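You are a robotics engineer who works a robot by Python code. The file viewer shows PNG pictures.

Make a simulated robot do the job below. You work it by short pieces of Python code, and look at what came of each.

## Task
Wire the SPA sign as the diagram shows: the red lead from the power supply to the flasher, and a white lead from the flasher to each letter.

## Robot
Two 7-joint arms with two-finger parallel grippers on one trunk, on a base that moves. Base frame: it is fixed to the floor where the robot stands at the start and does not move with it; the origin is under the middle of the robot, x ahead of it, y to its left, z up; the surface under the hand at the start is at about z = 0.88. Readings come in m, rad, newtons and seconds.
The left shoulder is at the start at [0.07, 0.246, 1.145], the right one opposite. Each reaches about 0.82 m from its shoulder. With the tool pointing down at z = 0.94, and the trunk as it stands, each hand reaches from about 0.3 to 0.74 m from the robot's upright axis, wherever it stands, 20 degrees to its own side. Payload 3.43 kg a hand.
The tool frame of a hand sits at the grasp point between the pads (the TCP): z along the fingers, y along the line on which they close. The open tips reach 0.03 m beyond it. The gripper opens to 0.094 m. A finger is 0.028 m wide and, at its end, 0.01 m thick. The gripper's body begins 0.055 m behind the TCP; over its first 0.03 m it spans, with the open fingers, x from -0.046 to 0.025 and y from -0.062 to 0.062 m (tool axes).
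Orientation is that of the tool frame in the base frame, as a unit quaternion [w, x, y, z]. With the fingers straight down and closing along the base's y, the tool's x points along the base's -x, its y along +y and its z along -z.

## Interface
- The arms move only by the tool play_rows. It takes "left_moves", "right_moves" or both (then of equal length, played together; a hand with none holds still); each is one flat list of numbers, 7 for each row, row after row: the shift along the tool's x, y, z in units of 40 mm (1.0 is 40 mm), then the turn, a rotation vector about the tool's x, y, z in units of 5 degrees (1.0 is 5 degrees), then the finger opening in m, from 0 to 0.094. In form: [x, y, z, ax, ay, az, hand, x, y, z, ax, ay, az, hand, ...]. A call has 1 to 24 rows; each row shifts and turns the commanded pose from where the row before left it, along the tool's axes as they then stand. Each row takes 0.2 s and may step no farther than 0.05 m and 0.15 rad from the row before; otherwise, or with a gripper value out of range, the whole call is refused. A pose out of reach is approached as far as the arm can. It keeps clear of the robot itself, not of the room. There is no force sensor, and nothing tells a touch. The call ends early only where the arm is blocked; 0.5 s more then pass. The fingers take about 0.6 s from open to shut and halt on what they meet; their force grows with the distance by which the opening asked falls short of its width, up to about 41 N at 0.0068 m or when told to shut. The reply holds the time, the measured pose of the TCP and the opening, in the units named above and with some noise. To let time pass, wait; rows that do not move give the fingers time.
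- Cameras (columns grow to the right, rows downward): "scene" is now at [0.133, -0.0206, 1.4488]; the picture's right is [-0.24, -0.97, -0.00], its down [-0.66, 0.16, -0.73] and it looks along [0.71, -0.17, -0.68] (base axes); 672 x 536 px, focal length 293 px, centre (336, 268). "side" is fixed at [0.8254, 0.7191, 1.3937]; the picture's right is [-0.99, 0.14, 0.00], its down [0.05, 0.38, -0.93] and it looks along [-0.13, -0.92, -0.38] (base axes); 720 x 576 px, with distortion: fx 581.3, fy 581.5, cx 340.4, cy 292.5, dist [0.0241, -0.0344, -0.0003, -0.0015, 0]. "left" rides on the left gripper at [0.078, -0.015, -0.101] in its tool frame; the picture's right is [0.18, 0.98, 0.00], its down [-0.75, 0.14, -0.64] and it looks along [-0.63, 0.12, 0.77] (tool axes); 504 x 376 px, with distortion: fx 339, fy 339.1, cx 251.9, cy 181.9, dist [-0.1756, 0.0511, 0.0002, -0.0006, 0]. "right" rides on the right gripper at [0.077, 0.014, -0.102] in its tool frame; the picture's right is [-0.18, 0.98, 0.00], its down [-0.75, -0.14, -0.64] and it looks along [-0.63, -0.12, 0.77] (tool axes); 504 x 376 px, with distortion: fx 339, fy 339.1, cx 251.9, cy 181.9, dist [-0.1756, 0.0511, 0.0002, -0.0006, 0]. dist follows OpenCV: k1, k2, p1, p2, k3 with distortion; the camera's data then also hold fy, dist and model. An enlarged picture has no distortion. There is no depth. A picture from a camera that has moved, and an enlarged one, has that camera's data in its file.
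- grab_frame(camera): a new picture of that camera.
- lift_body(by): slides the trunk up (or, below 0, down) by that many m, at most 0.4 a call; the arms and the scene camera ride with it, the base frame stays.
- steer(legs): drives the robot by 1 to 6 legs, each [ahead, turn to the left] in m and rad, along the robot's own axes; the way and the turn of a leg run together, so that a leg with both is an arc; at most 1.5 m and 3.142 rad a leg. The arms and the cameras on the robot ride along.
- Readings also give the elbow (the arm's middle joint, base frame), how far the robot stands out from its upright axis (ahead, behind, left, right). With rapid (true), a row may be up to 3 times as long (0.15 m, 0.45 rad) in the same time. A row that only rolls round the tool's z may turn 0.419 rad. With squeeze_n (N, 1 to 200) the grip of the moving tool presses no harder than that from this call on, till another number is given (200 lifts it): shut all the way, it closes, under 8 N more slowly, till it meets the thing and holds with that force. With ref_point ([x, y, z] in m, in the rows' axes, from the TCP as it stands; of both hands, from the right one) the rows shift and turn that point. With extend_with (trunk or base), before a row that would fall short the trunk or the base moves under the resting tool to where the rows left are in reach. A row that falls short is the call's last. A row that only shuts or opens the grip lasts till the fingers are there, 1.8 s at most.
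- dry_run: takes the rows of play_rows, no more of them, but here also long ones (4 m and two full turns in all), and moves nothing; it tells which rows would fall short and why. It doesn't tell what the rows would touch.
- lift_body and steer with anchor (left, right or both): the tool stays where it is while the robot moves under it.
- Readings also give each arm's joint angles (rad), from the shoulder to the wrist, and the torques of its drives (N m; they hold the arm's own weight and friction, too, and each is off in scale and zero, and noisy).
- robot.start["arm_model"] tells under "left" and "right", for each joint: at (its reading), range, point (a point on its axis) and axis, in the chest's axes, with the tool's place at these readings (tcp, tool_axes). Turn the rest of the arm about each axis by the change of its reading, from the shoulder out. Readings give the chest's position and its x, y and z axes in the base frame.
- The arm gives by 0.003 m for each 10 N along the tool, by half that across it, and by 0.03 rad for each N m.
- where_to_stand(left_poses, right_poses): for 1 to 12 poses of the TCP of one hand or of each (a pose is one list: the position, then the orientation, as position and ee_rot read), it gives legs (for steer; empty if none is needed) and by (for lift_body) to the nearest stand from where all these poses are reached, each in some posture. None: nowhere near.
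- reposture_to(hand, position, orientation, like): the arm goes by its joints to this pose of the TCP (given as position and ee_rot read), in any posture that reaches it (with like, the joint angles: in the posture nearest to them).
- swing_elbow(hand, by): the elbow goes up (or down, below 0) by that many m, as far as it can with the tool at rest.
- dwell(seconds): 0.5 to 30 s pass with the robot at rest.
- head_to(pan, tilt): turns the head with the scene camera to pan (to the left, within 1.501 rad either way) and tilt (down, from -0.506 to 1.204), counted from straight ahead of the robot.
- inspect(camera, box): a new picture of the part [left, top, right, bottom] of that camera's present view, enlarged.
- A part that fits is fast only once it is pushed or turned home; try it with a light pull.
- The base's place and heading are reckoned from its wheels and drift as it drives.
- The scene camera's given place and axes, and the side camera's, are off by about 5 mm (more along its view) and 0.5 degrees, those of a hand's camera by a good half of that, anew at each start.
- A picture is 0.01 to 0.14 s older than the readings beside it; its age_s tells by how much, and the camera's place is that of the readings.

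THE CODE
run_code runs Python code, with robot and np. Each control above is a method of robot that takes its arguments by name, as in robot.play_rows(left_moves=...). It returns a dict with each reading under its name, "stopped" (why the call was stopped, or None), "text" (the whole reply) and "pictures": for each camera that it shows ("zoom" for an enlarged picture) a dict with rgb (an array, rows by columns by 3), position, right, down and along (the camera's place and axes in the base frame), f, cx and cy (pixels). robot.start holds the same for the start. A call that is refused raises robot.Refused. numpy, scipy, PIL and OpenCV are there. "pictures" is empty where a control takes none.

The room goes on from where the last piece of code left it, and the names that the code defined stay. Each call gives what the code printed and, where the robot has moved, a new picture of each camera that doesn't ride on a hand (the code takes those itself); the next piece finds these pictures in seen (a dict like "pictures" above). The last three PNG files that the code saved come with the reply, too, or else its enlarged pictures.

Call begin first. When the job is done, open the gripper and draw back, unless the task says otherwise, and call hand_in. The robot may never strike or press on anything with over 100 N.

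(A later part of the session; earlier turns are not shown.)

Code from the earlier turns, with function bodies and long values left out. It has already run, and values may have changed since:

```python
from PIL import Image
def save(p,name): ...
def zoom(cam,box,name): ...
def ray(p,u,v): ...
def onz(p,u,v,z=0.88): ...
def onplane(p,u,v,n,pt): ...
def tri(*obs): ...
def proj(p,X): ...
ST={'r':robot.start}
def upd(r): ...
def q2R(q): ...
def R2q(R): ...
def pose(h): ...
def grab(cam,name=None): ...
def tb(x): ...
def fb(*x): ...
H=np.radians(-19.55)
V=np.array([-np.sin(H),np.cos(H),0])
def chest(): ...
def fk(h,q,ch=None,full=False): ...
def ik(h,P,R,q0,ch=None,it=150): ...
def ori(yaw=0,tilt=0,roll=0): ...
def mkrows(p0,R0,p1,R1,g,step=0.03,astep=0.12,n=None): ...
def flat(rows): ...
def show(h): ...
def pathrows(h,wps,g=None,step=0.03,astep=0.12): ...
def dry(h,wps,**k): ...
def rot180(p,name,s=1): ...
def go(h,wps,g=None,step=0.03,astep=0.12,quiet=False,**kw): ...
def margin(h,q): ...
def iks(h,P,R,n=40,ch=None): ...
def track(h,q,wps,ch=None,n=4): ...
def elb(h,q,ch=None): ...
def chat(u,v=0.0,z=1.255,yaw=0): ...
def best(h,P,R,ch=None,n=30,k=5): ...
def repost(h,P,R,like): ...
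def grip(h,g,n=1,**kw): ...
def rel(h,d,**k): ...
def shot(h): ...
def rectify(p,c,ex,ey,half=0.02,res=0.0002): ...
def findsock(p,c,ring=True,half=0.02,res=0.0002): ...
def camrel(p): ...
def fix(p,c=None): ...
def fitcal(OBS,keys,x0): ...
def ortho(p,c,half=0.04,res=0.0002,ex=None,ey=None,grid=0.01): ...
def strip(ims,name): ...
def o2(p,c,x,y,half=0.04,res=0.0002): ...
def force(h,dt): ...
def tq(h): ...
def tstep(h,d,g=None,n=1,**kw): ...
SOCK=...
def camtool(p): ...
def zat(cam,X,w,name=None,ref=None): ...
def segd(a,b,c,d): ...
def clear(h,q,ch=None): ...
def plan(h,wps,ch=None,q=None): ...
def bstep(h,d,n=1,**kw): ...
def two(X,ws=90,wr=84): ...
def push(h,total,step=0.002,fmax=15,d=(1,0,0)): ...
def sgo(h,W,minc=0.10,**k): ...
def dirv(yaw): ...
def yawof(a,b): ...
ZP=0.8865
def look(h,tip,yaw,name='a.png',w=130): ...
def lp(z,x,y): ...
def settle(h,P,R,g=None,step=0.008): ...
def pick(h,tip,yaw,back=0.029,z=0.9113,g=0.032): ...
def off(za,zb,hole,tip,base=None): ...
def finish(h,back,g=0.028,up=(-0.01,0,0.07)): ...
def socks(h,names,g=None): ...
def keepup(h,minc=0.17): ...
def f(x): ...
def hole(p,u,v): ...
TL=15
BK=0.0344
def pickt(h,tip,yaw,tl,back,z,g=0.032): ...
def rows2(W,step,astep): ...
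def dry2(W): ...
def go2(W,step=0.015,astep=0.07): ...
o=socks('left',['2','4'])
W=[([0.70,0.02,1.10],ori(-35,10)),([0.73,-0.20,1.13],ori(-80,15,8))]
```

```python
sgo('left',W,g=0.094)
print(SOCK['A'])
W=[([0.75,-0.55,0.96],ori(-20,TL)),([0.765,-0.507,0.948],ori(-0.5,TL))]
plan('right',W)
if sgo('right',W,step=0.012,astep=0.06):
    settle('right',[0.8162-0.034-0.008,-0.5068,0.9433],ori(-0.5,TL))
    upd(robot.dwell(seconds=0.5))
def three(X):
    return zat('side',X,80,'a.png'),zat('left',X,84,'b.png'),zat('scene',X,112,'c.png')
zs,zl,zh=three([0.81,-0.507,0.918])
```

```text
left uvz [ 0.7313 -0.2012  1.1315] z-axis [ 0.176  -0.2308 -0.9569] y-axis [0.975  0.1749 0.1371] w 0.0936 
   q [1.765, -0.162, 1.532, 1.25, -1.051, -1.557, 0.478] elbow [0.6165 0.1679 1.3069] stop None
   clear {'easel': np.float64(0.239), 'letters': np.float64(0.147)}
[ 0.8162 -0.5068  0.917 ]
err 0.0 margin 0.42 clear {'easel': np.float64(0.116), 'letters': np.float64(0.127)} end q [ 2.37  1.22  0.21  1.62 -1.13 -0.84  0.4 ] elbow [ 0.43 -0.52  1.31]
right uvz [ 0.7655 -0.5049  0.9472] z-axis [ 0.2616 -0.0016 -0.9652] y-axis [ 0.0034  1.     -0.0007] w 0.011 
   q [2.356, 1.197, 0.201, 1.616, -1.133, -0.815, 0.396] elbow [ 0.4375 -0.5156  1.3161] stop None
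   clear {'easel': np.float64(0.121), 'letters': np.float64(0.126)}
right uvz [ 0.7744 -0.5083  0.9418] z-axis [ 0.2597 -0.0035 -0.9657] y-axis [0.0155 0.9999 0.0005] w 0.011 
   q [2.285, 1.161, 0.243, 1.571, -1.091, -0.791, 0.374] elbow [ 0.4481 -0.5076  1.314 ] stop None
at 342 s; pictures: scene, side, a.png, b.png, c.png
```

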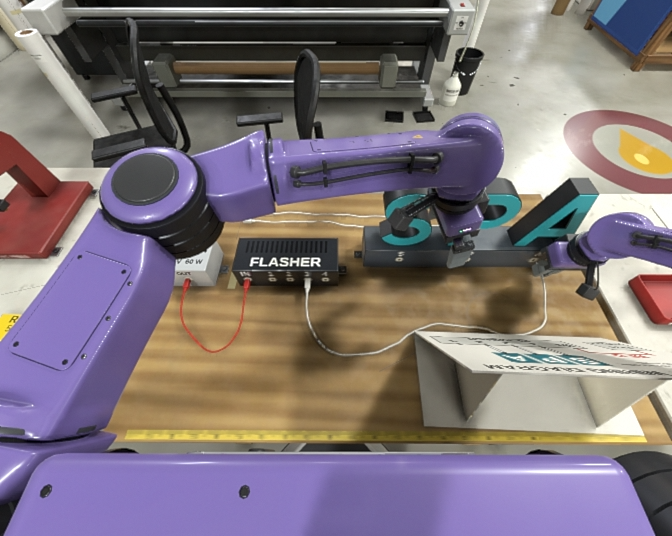

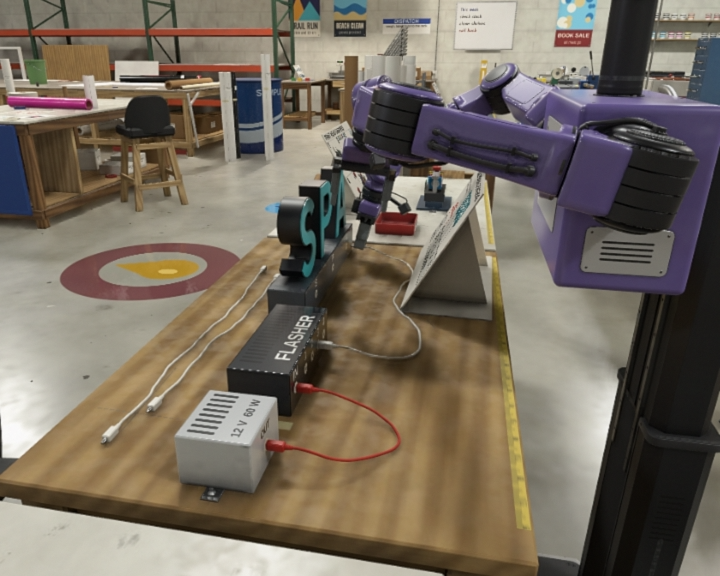

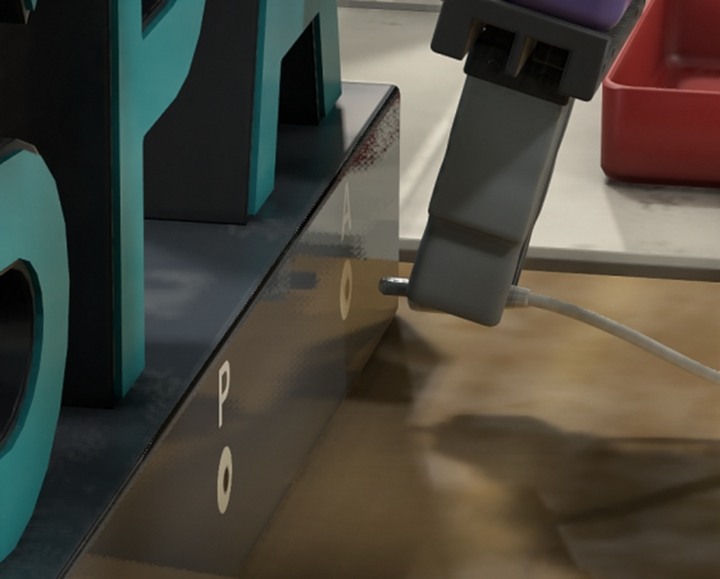

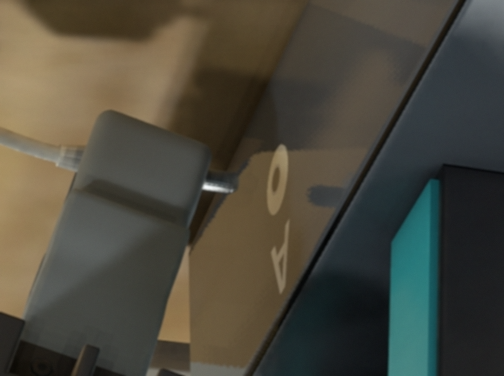

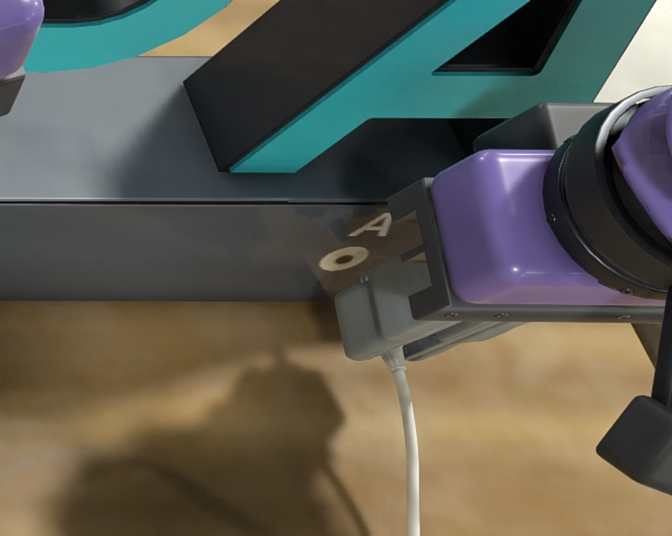

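```python
d=off(zs,zl,[(346,289),(277,180)],[(379,285),(237,184)],[(410,288),(203,180)])
p=shot('right');print('tool by cam',tb(camtool(p)[0]))
def axoff(z,hole,tip):
    z=fix(z) if 'h' in z else z
    # offset across the view, per view, in (v,z)
    o,dh=ray(z,*hole);X=o+dh*np.dot(fb(z['X'])-o,dh);T=onplane(z,*tip,V,X);return tb(X-T)
for z,a,b in((zs,(346,289),(379,285)),(zl,(277,180),(237,184))):
    z['X']=SOCK['A'];print(axoff(z,a,b)*1000)
```

```text
hole [ 0.8147 -0.4989  0.9219] hole-tip mm [ 9.5  2.4 -1.1] [0.0001 0.0001] [0.0002 0.0002]
axis [0.9937 0.0948 0.0592]
tool by cam [ 0.7744 -0.5071  0.9437]
[ 9.9696 -0.     -1.8736]
[10.5102  0.     -2.8941]
at 342 s; pictures: none, as the robot has not moved
```

```python
bstep('right',[0.007,0.0015,-0.0015],n=2);upd(robot.dwell(seconds=0.5));show('right')
zs,zl,zh=three([0.81,-0.507,0.918])
def crop2(z,c,name,r=70,s=4):
    a=z['rgb'][c[1]-r:c[1]+r,c[0]-r:c[0]+r];im=Image.fromarray(a).resize((2*r*s,2*r*s),Image.BICUBIC)
    im=im.point(lambda x:min(255,int(255*(x/255)**0.7)));im.save(name)
crop2(zs,(360,288),'a.png');crop2(zl,(260,182),'b.png')
zr=robot.inspect(camera='right',box=[190,110,300,200])['pictures']['zoom'];save(zr,'c.png')
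```

```text
right uvz [ 0.7813 -0.507   0.9427] z-axis [ 0.2597 -0.0035 -0.9657] y-axis [0.0155 0.9999 0.0005] w 0.011 
   q [2.246, 1.136, 0.267, 1.546, -1.066, -0.78, 0.363] elbow [ 0.4546 -0.5084  1.3155] stop None
at 344 s; pictures: scene, side, a.png, b.png, c.png
```

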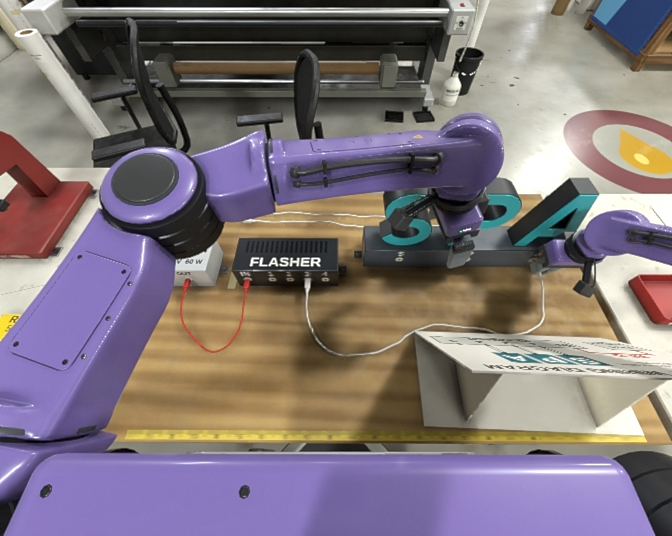

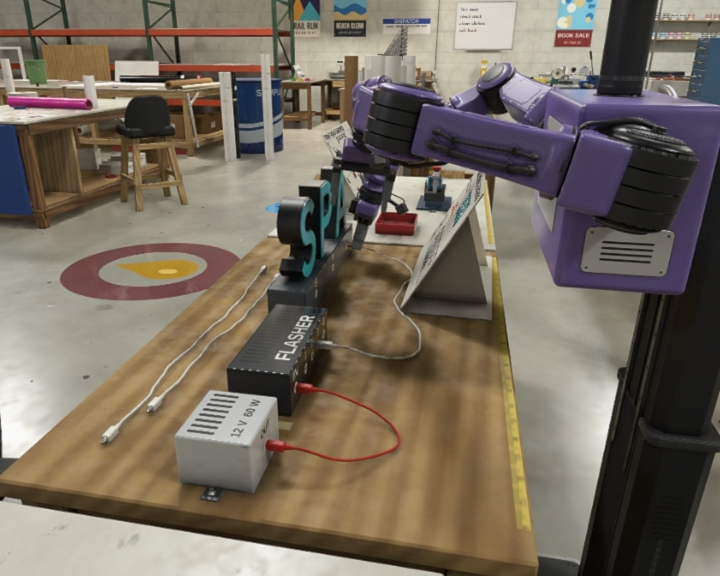

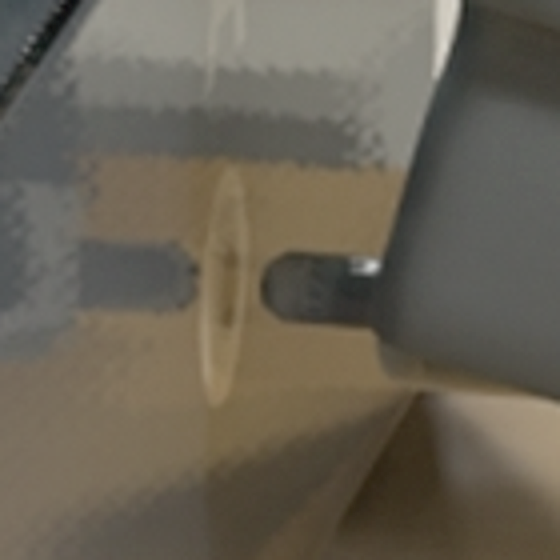

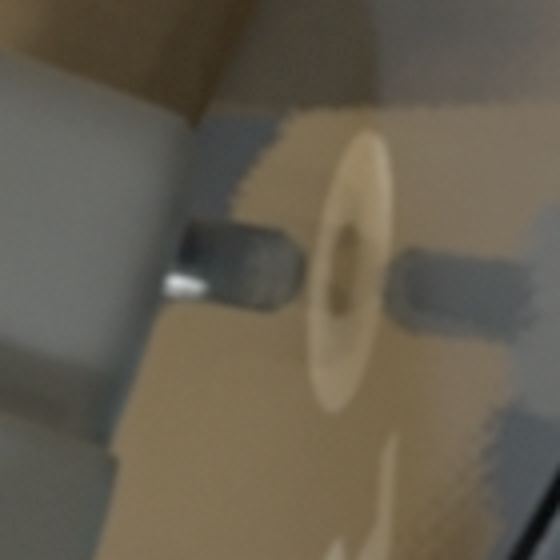

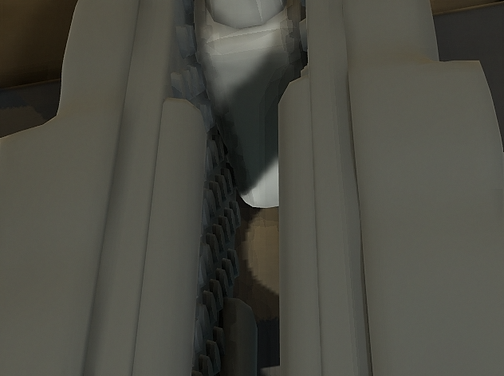

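```python
bstep('right',[0.001,0.0004,-0.0003])
sp=push('right',0.019,0.0019,fmax=22)
show('right');print(clear('right',ST['r']['right_joint angles']))
zs,zl,zh=three([0.81,-0.507,0.918])
```

```text
1.9 [2.5 1.4 0.5] [-0.9  1.1  1.4]
3.8 [ 3.8  2.3 -0.3] [-0.9  1.4  0.2]
5.7 [ 4.2  2.5 -1. ] [-2.7  1.4 -0. ]
7.6 [ 4.8  2.3 -0.9] [-2.9  3.7 -2.3]
9.5 [ 6.9  1.7 -0.4] [-5.6  4.8 -2.1]
11.4 [ 6.4  2.  -0.3] [-5.9  4.4 -3.3]
13.3 [ 6.5  2.  -0.3] [-8.3  4.  -1.5]
15.2 [ 9.8  2.8 -0.7] [-1.2  4.  -7.2]
17.1 [11.7  1.6 -0.4] [-7.4  4.9 -2.5]
19.0 [12.   1.6 -0.2] [-7.6  5.1 -5.1]
right uvz [ 0.7933 -0.5055  0.9425] z-axis [ 0.2454  0.0009 -0.9694] y-axis [0.0089 1.     0.0031] w 0.011 
   q [2.149, 1.098, 0.36, 1.468, -0.997, -0.817, 0.326] elbow [ 0.4679 -0.5001  1.3122] stop None
{'easel': np.float64(0.134), 'letters': np.float64(0.099)}
at 350 s; pictures: scene, side, a.png, b.png, c.png
```

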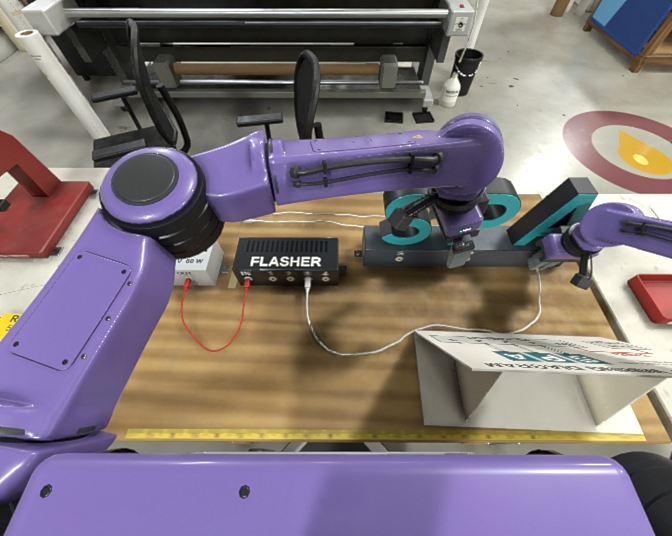

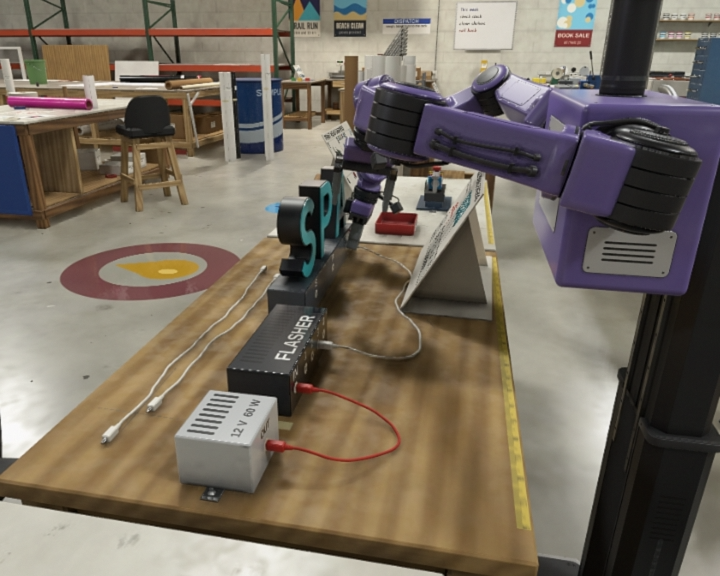

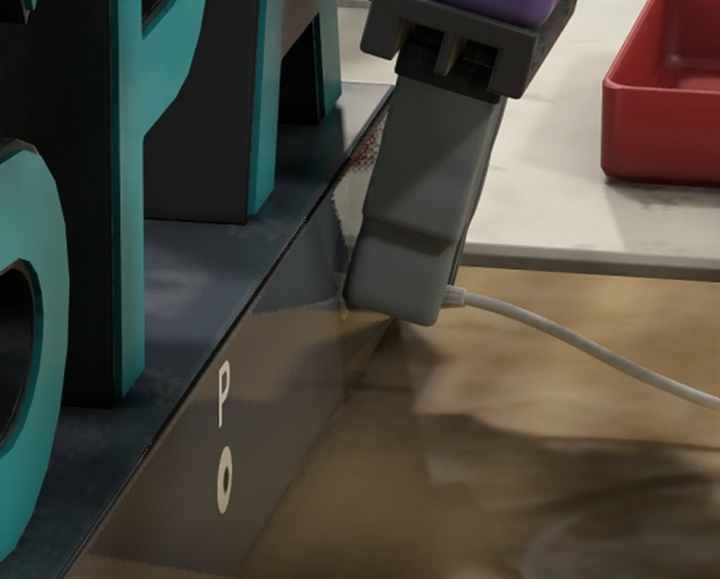

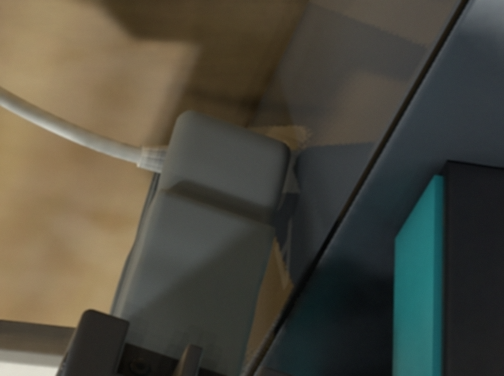

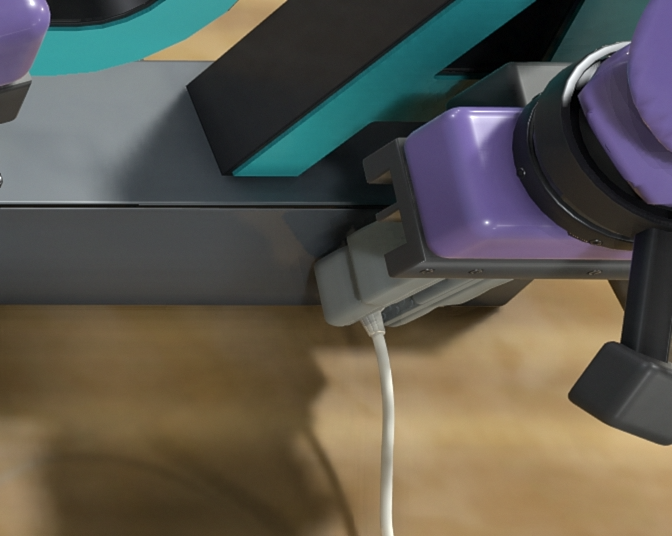

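```python
finish('right',0.0095,up=(-0.03,0,0.07))
print(clear('right',ST['r']['right_joint angles']))
zs,zl,zh=three([0.80,-0.507,0.918])
```

```text
2.4 [-0.1 -0.  -0.1] [ 6.7 -1.1 -2.9]
4.8 [-0.1 -0.  -0.2] [ 7.9 -0.9 -2.8]
7.1 [-0.3 -0.  -0.4] [12.3 -1.6 -1. ]
9.5 [-0.5  0.  -0.5] [16.1 -2.4  1.2]
right uvz [ 0.7927 -0.5055  0.9419] z-axis [ 0.2654 -0.0021 -0.9641] y-axis [0.0115 0.9999 0.001 ] w 0.011 
   q [2.183, 1.122, 0.335, 1.501, -1.042, -0.789, 0.342] elbow [ 0.4627 -0.503   1.3135] stop None
right width 0.0278 None
right uvz [ 0.761  -0.5069  1.0129] z-axis [ 0.2619 -0.0049 -0.9651] y-axis [ 0.0138  0.9999 -0.0013] w 0.0278 
   q [2.684, 1.272, 0.08, 1.695, -1.105, -1.049, 0.473] elbow [ 0.4032 -0.5231  1.3226] stop None
{'easel': np.float64(0.137), 'letters': np.float64(0.114)}
at 355 s; pictures: scene, side, a.png, b.png, c.png
```

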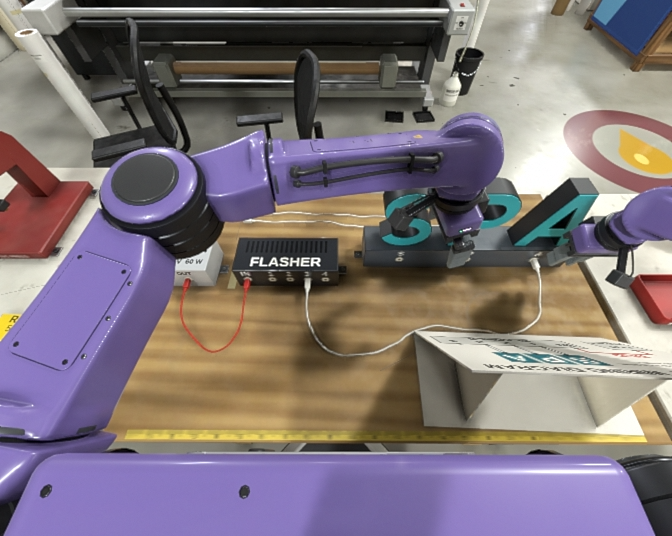

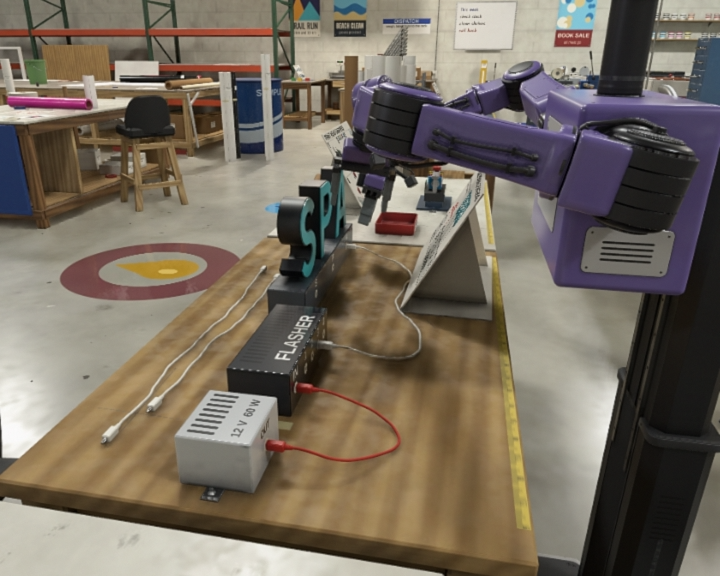

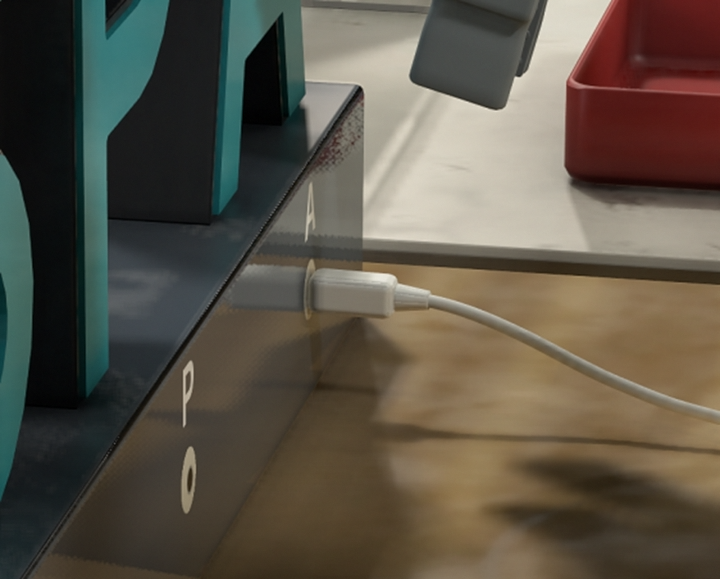

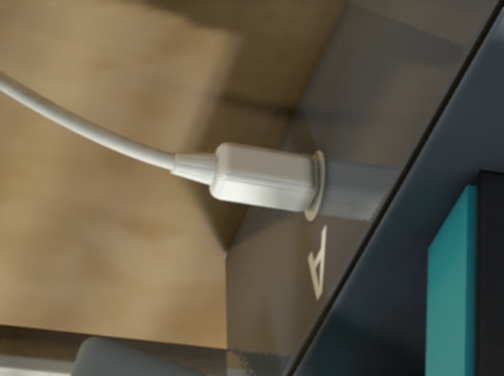

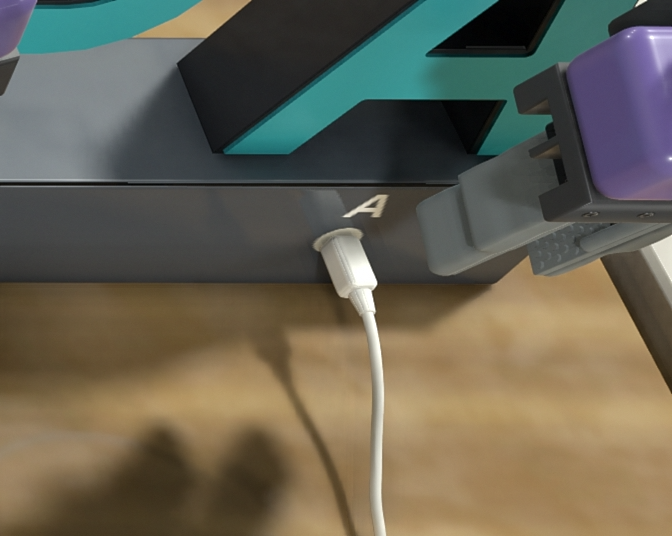

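```python
def up_both():
    ok=sgo('left',[([0.72,0.05,1.15],ori(-25,10)),([0.735,0.40,1.28],ori(50,15))])
    p=tb(pose('right')[0])
    W=[([0.73,max(p[1],-0.33),1.06],ori(0,15)),([0.72,-0.15,1.18],ori(10,15)),([0.76,-0.15,1.35],ori(30,30,-10))]
    dry('right',W);plan('right',W)
    return ok,W
ok,W=up_both()
```

```text
left uvz [0.7347 0.4014 1.2853] z-axis [ 0.165   0.1968 -0.9665] y-axis [-0.7667  0.642  -0.0002] w 0.0936 
   q [2.656, 1.185, 0.908, 1.794, -0.585, -2.264, 2.168] elbow [0.418  0.5029 1.3646] stop None
   clear {'easel': np.float64(0.464), 'letters': np.float64(0.535)}
every row is in reach
err 0.0002 margin 0.15 clear {'easel': np.float64(0.137), 'letters': np.float64(0.118)} end q [ 2.82  0.68  0.88  1.87 -0.62 -1.37  0.74] elbow [ 0.43 -0.41  1.48]
at 360 s; pictures: scene, side
```

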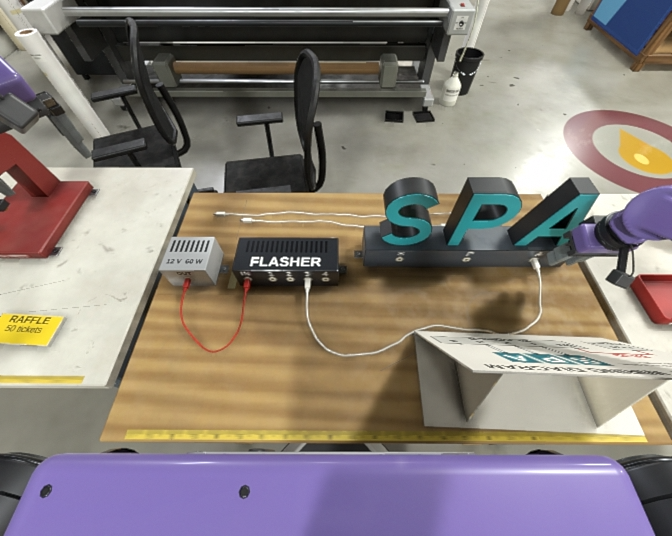

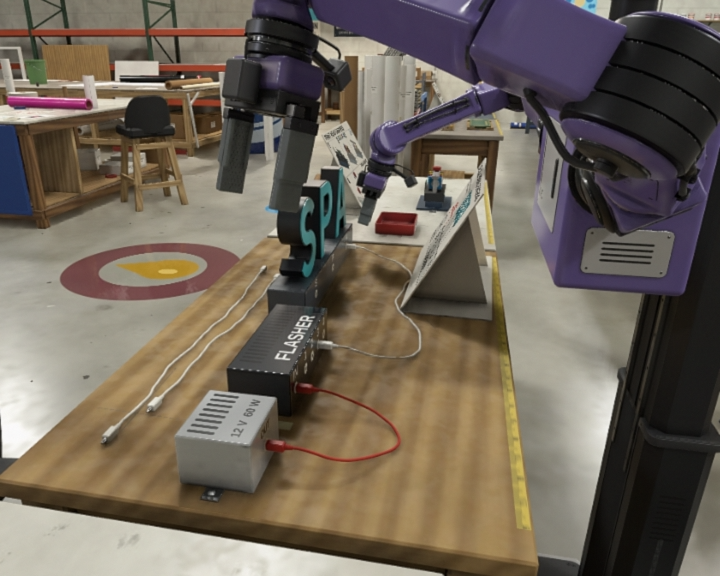

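```python
if sgo('right',W):
    r=upd(robot.steer(legs=[[0,np.radians(-28)]]));print(r['stopped'],tb(chest()[0]),np.degrees(r['robot x, y, heading'][2]-H))
    r=upd(robot.head_to(pan=0.5,tilt=0.95))
    tip=np.array([1.004,0.356,ZP]);yaw=90;T=tip-0.029*dirv(yaw)
    W=[([0.93,0.25,1.12],ori(65,5)),([T[0],T[1],0.955],ori(yaw))]
    plan('left',W);dry('left',W)
    if sgo('left',W,g=0.04): lk=look('left',tip,yaw)
```

```text
right uvz [ 0.7603 -0.151   1.3498] z-axis [ 0.5049  0.1258 -0.854 ] y-axis [-0.496   0.852  -0.1677] w 0.0278 
   q [2.747, 0.728, 0.969, 1.861, -0.66, -1.443, 0.787] elbow [ 0.4408 -0.4227  1.4636] stop None
   clear {'easel': np.float64(0.185), 'letters': np.float64(0.306)}
None [0.2685 0.0007 1.2559] -28.693046350015315
err 0.0001 margin 0.33 clear {'easel': np.float64(0.382), 'letters': np.float64(0.296)} end q [ 1.84  1.14  0.68  0.92 -0.67 -1.35  2.07] elbow [0.69 0.34 1.27]
every row is in reach
left uvz [1.0053 0.3292 0.9552] z-axis [ 0.0044 -0.0007 -1.    ] y-axis [-1.     -0.0002 -0.0044] w 0.0405 
   q [1.833, 1.136, 0.672, 0.918, -0.667, -1.342, 2.063] elbow [0.692  0.3379 1.2703] stop None
   clear {'easel': np.float64(0.383), 'letters': np.float64(0.399)}
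at 372 s; pictures: scene, side, a.png
```

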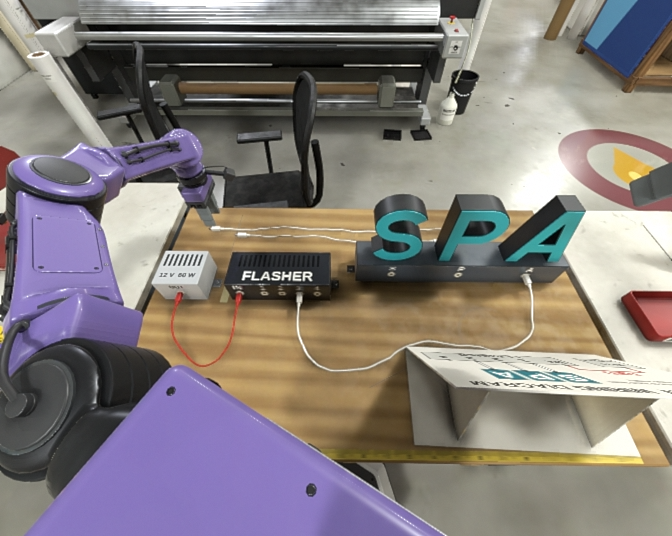

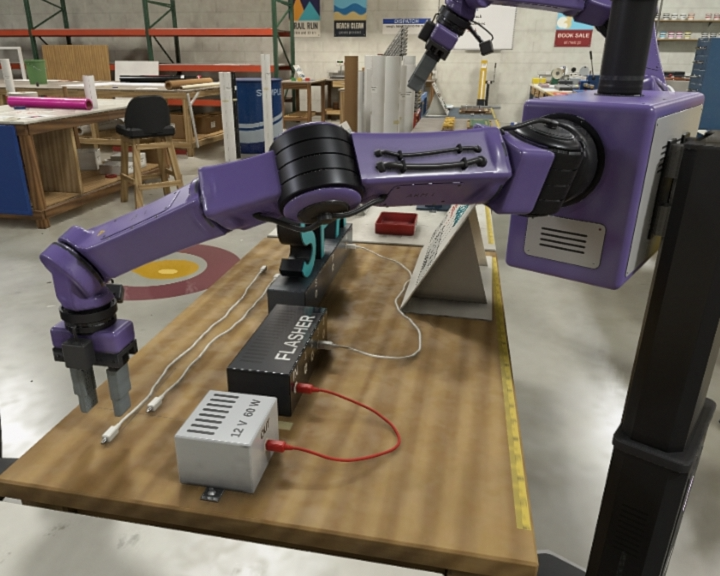

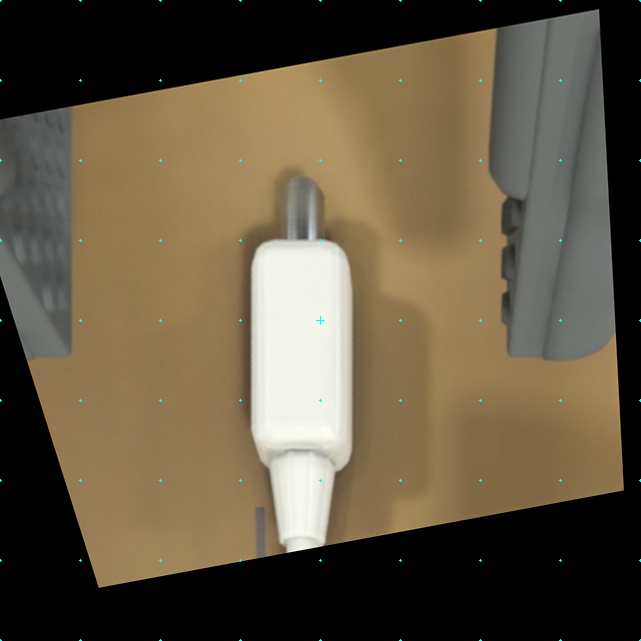

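```python
tip=lp(lk,303,176);yaw=yawof(tip,lp(lk,302,540));print(tip,yaw)
pick('left',tip,yaw,back=0.0295)
lk=look('left',tip,yaw,'a.png',150)
```

```text
[1.0019 0.354  0.8865] 89.84259440832658
left uvz [1.0014 0.3262 0.9287] z-axis [-0.0044  0.0007 -1.    ] y-axis [-1.     -0.0002  0.0044] w 0.0314 
   q [1.754, 1.105, 0.67, 0.892, -0.635, -1.279, 2.026] elbow [0.7001 0.3315 1.2605] stop None
left uvz [1.0026 0.3259 0.9108] z-axis [-0.0039 -0.0021 -1.    ] y-axis [-1.     -0.0002  0.0039] w 0.0314 
   q [1.679, 1.072, 0.682, 0.838, -0.592, -1.246, 1.984] elbow [0.7033 0.3233 1.251 ] stop None
at 376 s; pictures: scene, side, a.png
```

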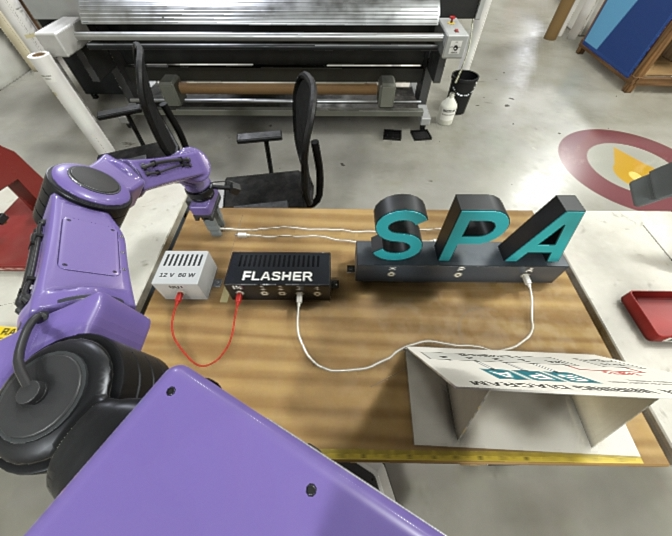

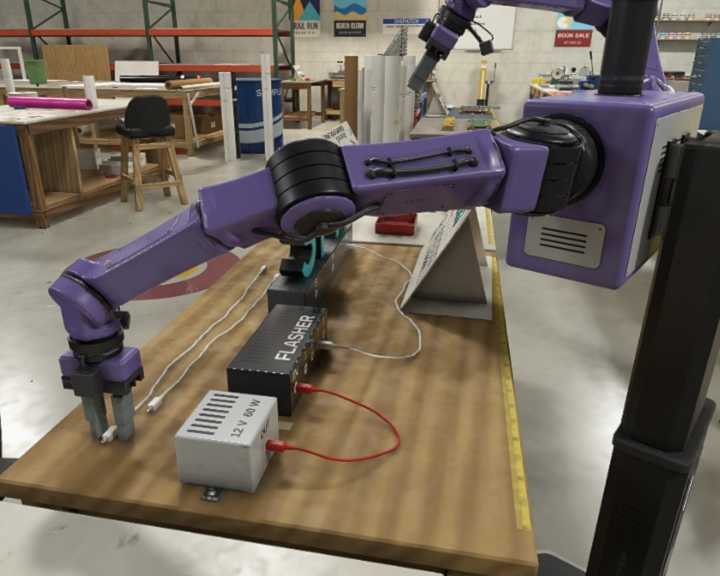

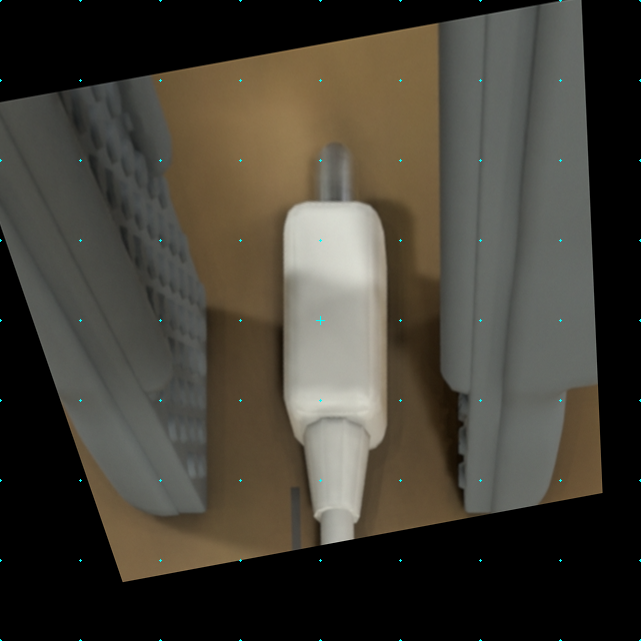

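```python
grip('left',0.017);grip('left',0.0)
rel('left',[0.0,0.0,0.05],step=0.01)
z=robot.inspect(camera='left',box=[190,70,310,200])['pictures']['zoom'];save(z,'b.png')
WL=[([1.015,0.31,1.15],ori(60,25)),([1.02,0.26,1.38],ori(25,60)),([1.02,0.19,1.55],ori(5,88)),([1.01,0.16,1.66],ori(0,105)),([0.93,0.12,1.76],ori(-5,115))]
dry('left',WL)
go('left',WL,step=0.016,astep=0.07);upd(robot.dwell(seconds=2));
```

```text
left width 0.0175 None
left width 0.0107 None
left uvz [1.0029 0.3261 0.96  ] z-axis [-0.0039 -0.0021 -1.    ] y-axis [-1.      0.0014  0.0039] w 0.0107 
   q [1.871, 1.143, 0.661, 0.942, -0.675, -1.37, 2.091] elbow [0.6913 0.3393 1.2706] stop None
every row is in reach
left uvz [0.9282 0.1186 1.7607] z-axis [ 0.9043 -0.0822  0.4189] y-axis [0.0881 0.9961 0.0053] w 0.0107 
   q [2.7, 0.911, 1.326, 1.34, -2.21, -1.019, 1.171] elbow [0.6299 0.3236 1.4354] stop None
at 394 s; pictures: scene, side, b.png
```

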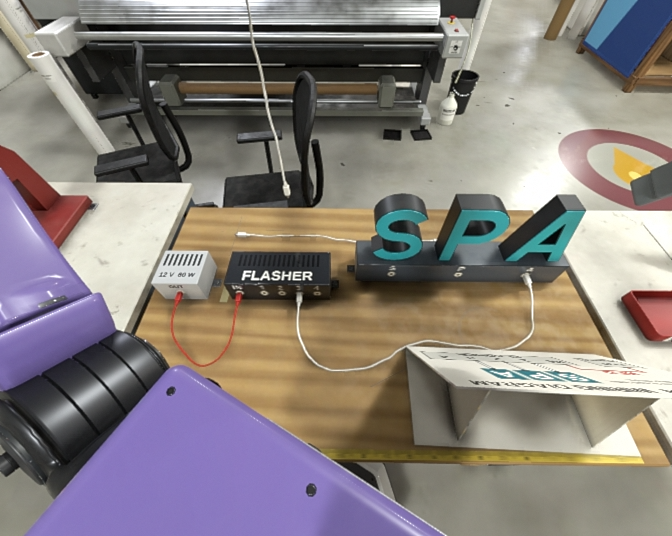

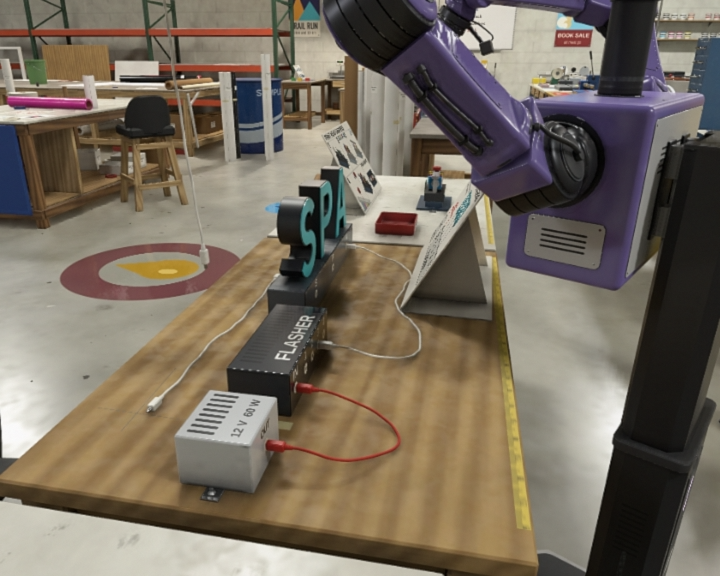

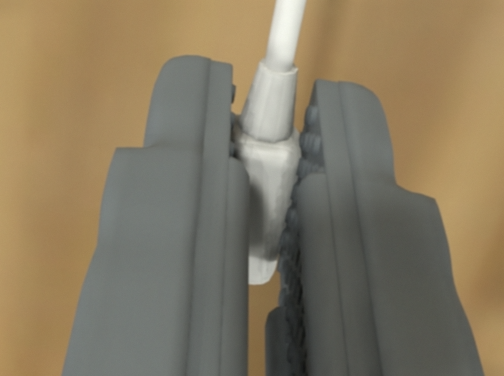

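```python
r=upd(robot.steer(legs=[[0,np.radians(28)]]));print(r['stopped'],tb(chest()[0]),np.degrees(r['robot x, y, heading'][2]-H))
r=upd(robot.head_to(pan=0.0,tilt=1.0))
def measure(k):
    upd(robot.dwell(seconds=0.5));p=fix(shot('right'));X,sc=findsock(p,fb(SOCK[k]),False,half=0.016)
    Y=tb(onz(p,*proj(p,X),0.917));print(k,'was',SOCK[k].copy(),'now',Y,round(sc,2));SOCK[k]=Y;save(p,'c.png')
if sgo('right',[([0.73,-0.20,1.18],ori(10,18)),([0.75,SOCK['P'][1],1.0],ori(0,20))],g=0.094):
    keepup('right',0.15);measure('P')
    WD=[([0.72,0.15,1.76],ori(-20,115)),([0.655,-0.10,1.68],ori(-45,105))]
    dry('left',WD);go('left',WD,step=0.012,astep=0.05);upd(robot.dwell(seconds=4))
```

```text
None [ 0.2685 -0.0011  1.2571] -0.6181143886049744
right uvz [ 0.7492 -0.3346  0.999 ] z-axis [ 0.3434  0.0017 -0.9392] y-axis [-0.0027  1.      0.0008] w 0.0936 
   q [2.382, 1.155, 0.414, 2.084, -1.525, -0.988, 1.148] elbow [ 0.4399 -0.5081  1.3332] stop None
   clear {'easel': np.float64(0.138), 'letters': np.float64(0.136)}
swing 0.138 -> {'easel': np.float64(0.159), 'letters': np.float64(0.136)}
P was [ 0.8171 -0.3357  0.917 ] now [ 0.8179 -0.336   0.917 ] 0.94
every row is in reach
left uvz [ 0.6555 -0.0993  1.6812] z-axis [ 0.6832 -0.6839  0.256 ] y-axis [0.7067 0.7075 0.0042] w 0.0107 
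   q [2.628, 0.419, 1.63, 1.641, -1.89, -0.749, 1.552] elbow [0.4754 0.3354 1.4973] stop None
at 420 s; pictures: scene, side, c.png
```

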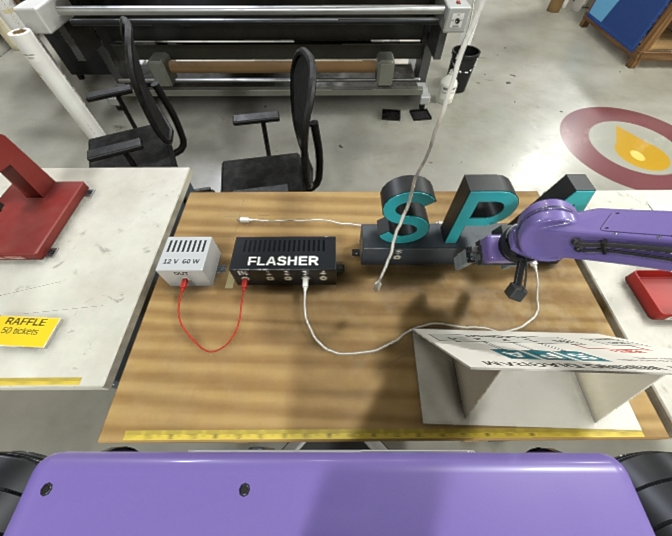

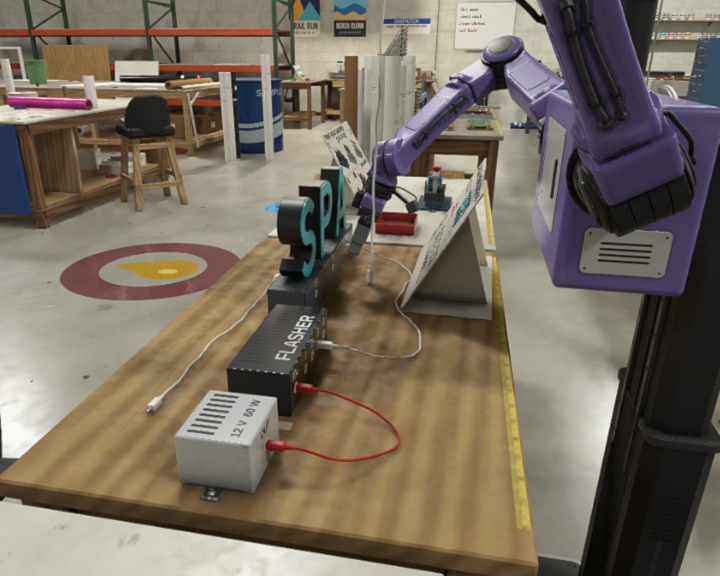

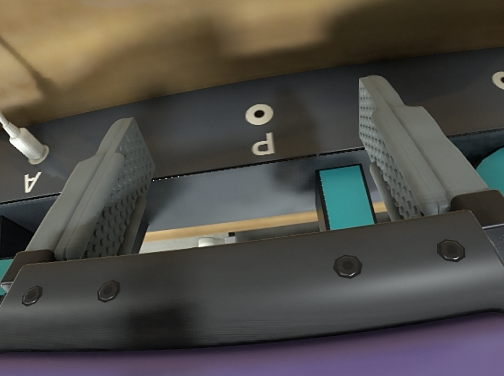

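```python
x,e=tri((seen['scene'],376,291),(seen['side'],369,287));print(tb(x),e)
dz=tb(x)[2]-0.88
z0=1.681-dz+0.015
WD2=[([0.66,-0.085,z0],ori(-45,100)),([0.655,-0.015,z0-0.05],ori(-40,92)),([0.65,0.085,z0-0.11],ori(-30,78)),([0.655,0.18,z0-0.20],ori(-15,52))]
print(z0);dry('left',WD2)
go('left',WD2,step=0.012,astep=0.05);upd(robot.dwell(seconds=2));
```

```text
[ 0.6921 -0.0933  0.9726] [0.0001 0.0001]
1.6034024554433348
every row is in reach
left uvz [0.653  0.1782 1.4024] z-axis [ 0.759  -0.2038 -0.6184] y-axis [ 0.2588  0.9659 -0.0007] w 0.0107 
   q [2.688, 1.19, 1.45, 2.293, -0.841, -1.689, 1.447] elbow [0.4064 0.5006 1.3754] stop None
at 433 s; pictures: scene, side
```

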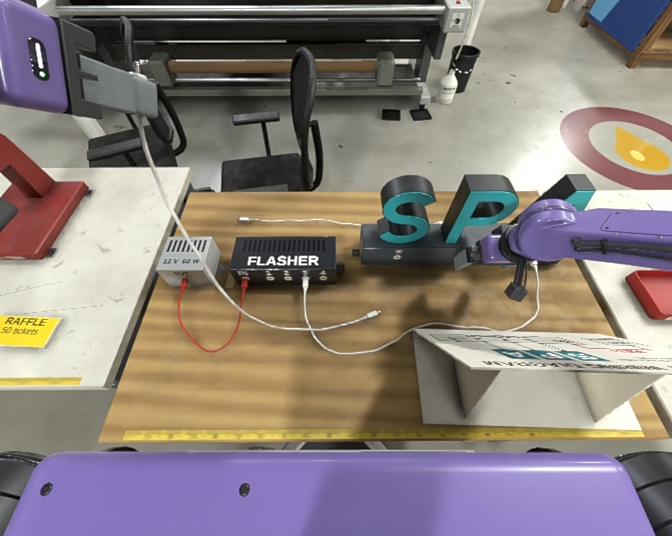

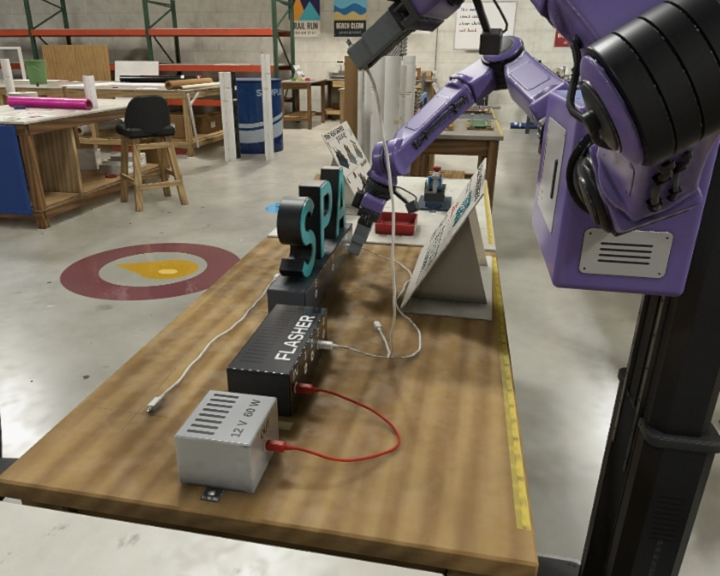

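```python
sc=grab('scene');tip=tb(onz(sc,381,312,ZP));rear=tb(onz(sc,360,319.5,ZP));yaw=yawof(tip,rear);print(tip,yaw)
T=tip-BK*dirv(yaw)
W=[([0.74,-0.18,1.02],ori(-10,18)),([0.69,-0.08,1.0],ori(-50,TL)),(np.array([T[0],T[1],0.948])-0.01*dirv(yaw),ori(yaw,TL))]
dry('right',W)
if sgo('right',W,g=0.04,step=0.02): lk=look('right',tip,yaw)
```

```text
[ 0.6804 -0.1141  0.8865] -70.17252938263545
every row is in reach
right uvz [ 0.6663 -0.0725  0.9476] z-axis [ 0.0837 -0.2484 -0.965 ] y-axis [ 0.9425  0.3341 -0.0042] w 0.0405 
   q [2.258, -0.175, 0.579, 1.936, -0.824, -0.827, 2.876] elbow [ 0.5708 -0.1849  1.4161] stop None
   clear {'easel': np.float64(0.178), 'letters': np.float64(0.216)}
at 437 s; pictures: scene, side, a.png
```

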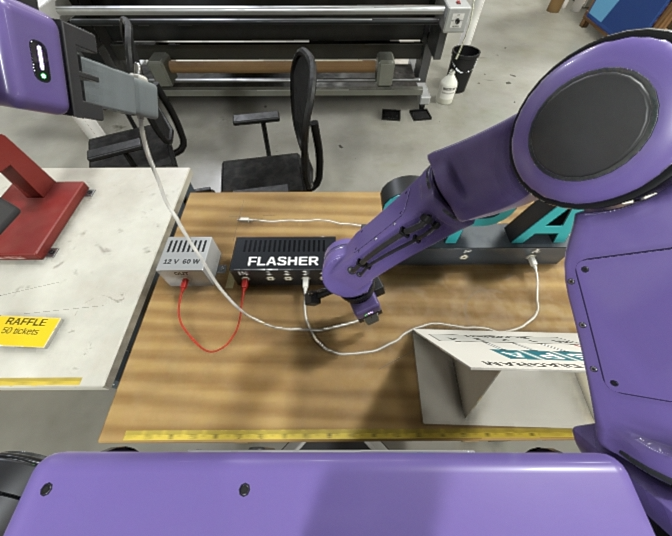

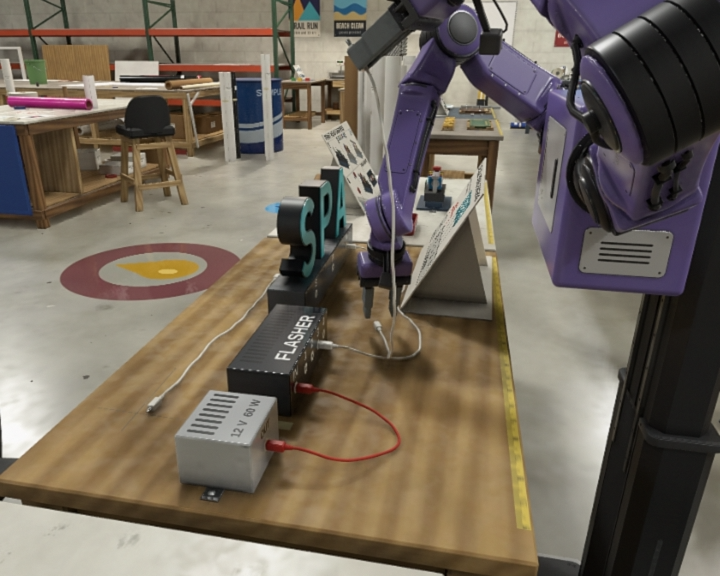

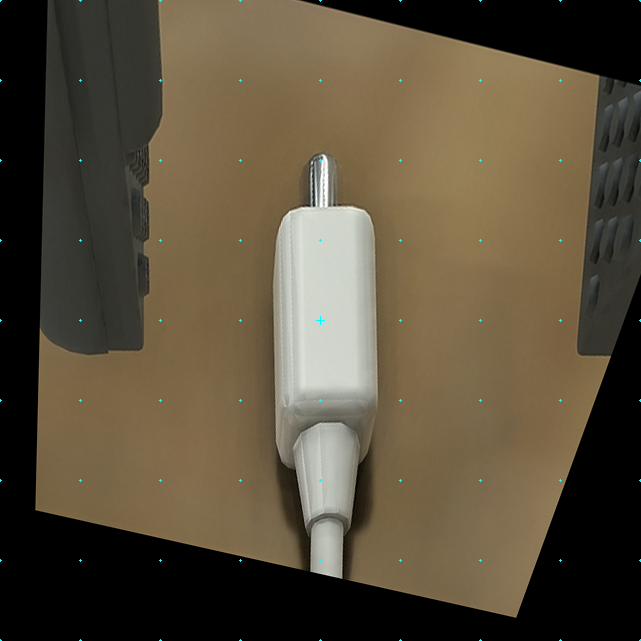

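```python
tip=lp(lk,322,152);yaw=yawof(tip,lp(lk,327,520));print(tip,yaw)
pickt('right',tip,yaw,TL,0.0355,0.9126)
lk=look('right',tip,yaw,'a.png',150)
```

```text
[ 0.6805 -0.1151  0.8865] -69.39410201578276
right uvz [ 0.6684 -0.0828  0.9279] z-axis [ 0.0905 -0.2388 -0.9669] y-axis [0.9355 0.3534 0.0003] w 0.0316 
   q [2.217, -0.194, 0.531, 1.927, -0.883, -0.756, 2.866] elbow [ 0.575  -0.1789  1.4073] stop None
right uvz [ 0.6677 -0.0823  0.913 ] z-axis [ 0.0905 -0.2388 -0.9669] y-axis [0.9355 0.3534 0.0003] w 0.0311 
   q [2.18, -0.227, 0.503, 1.902, -0.904, -0.723, 2.873] elbow [ 0.5793 -0.1716  1.3965] stop None
at 441 s; pictures: scene, side, a.png
```

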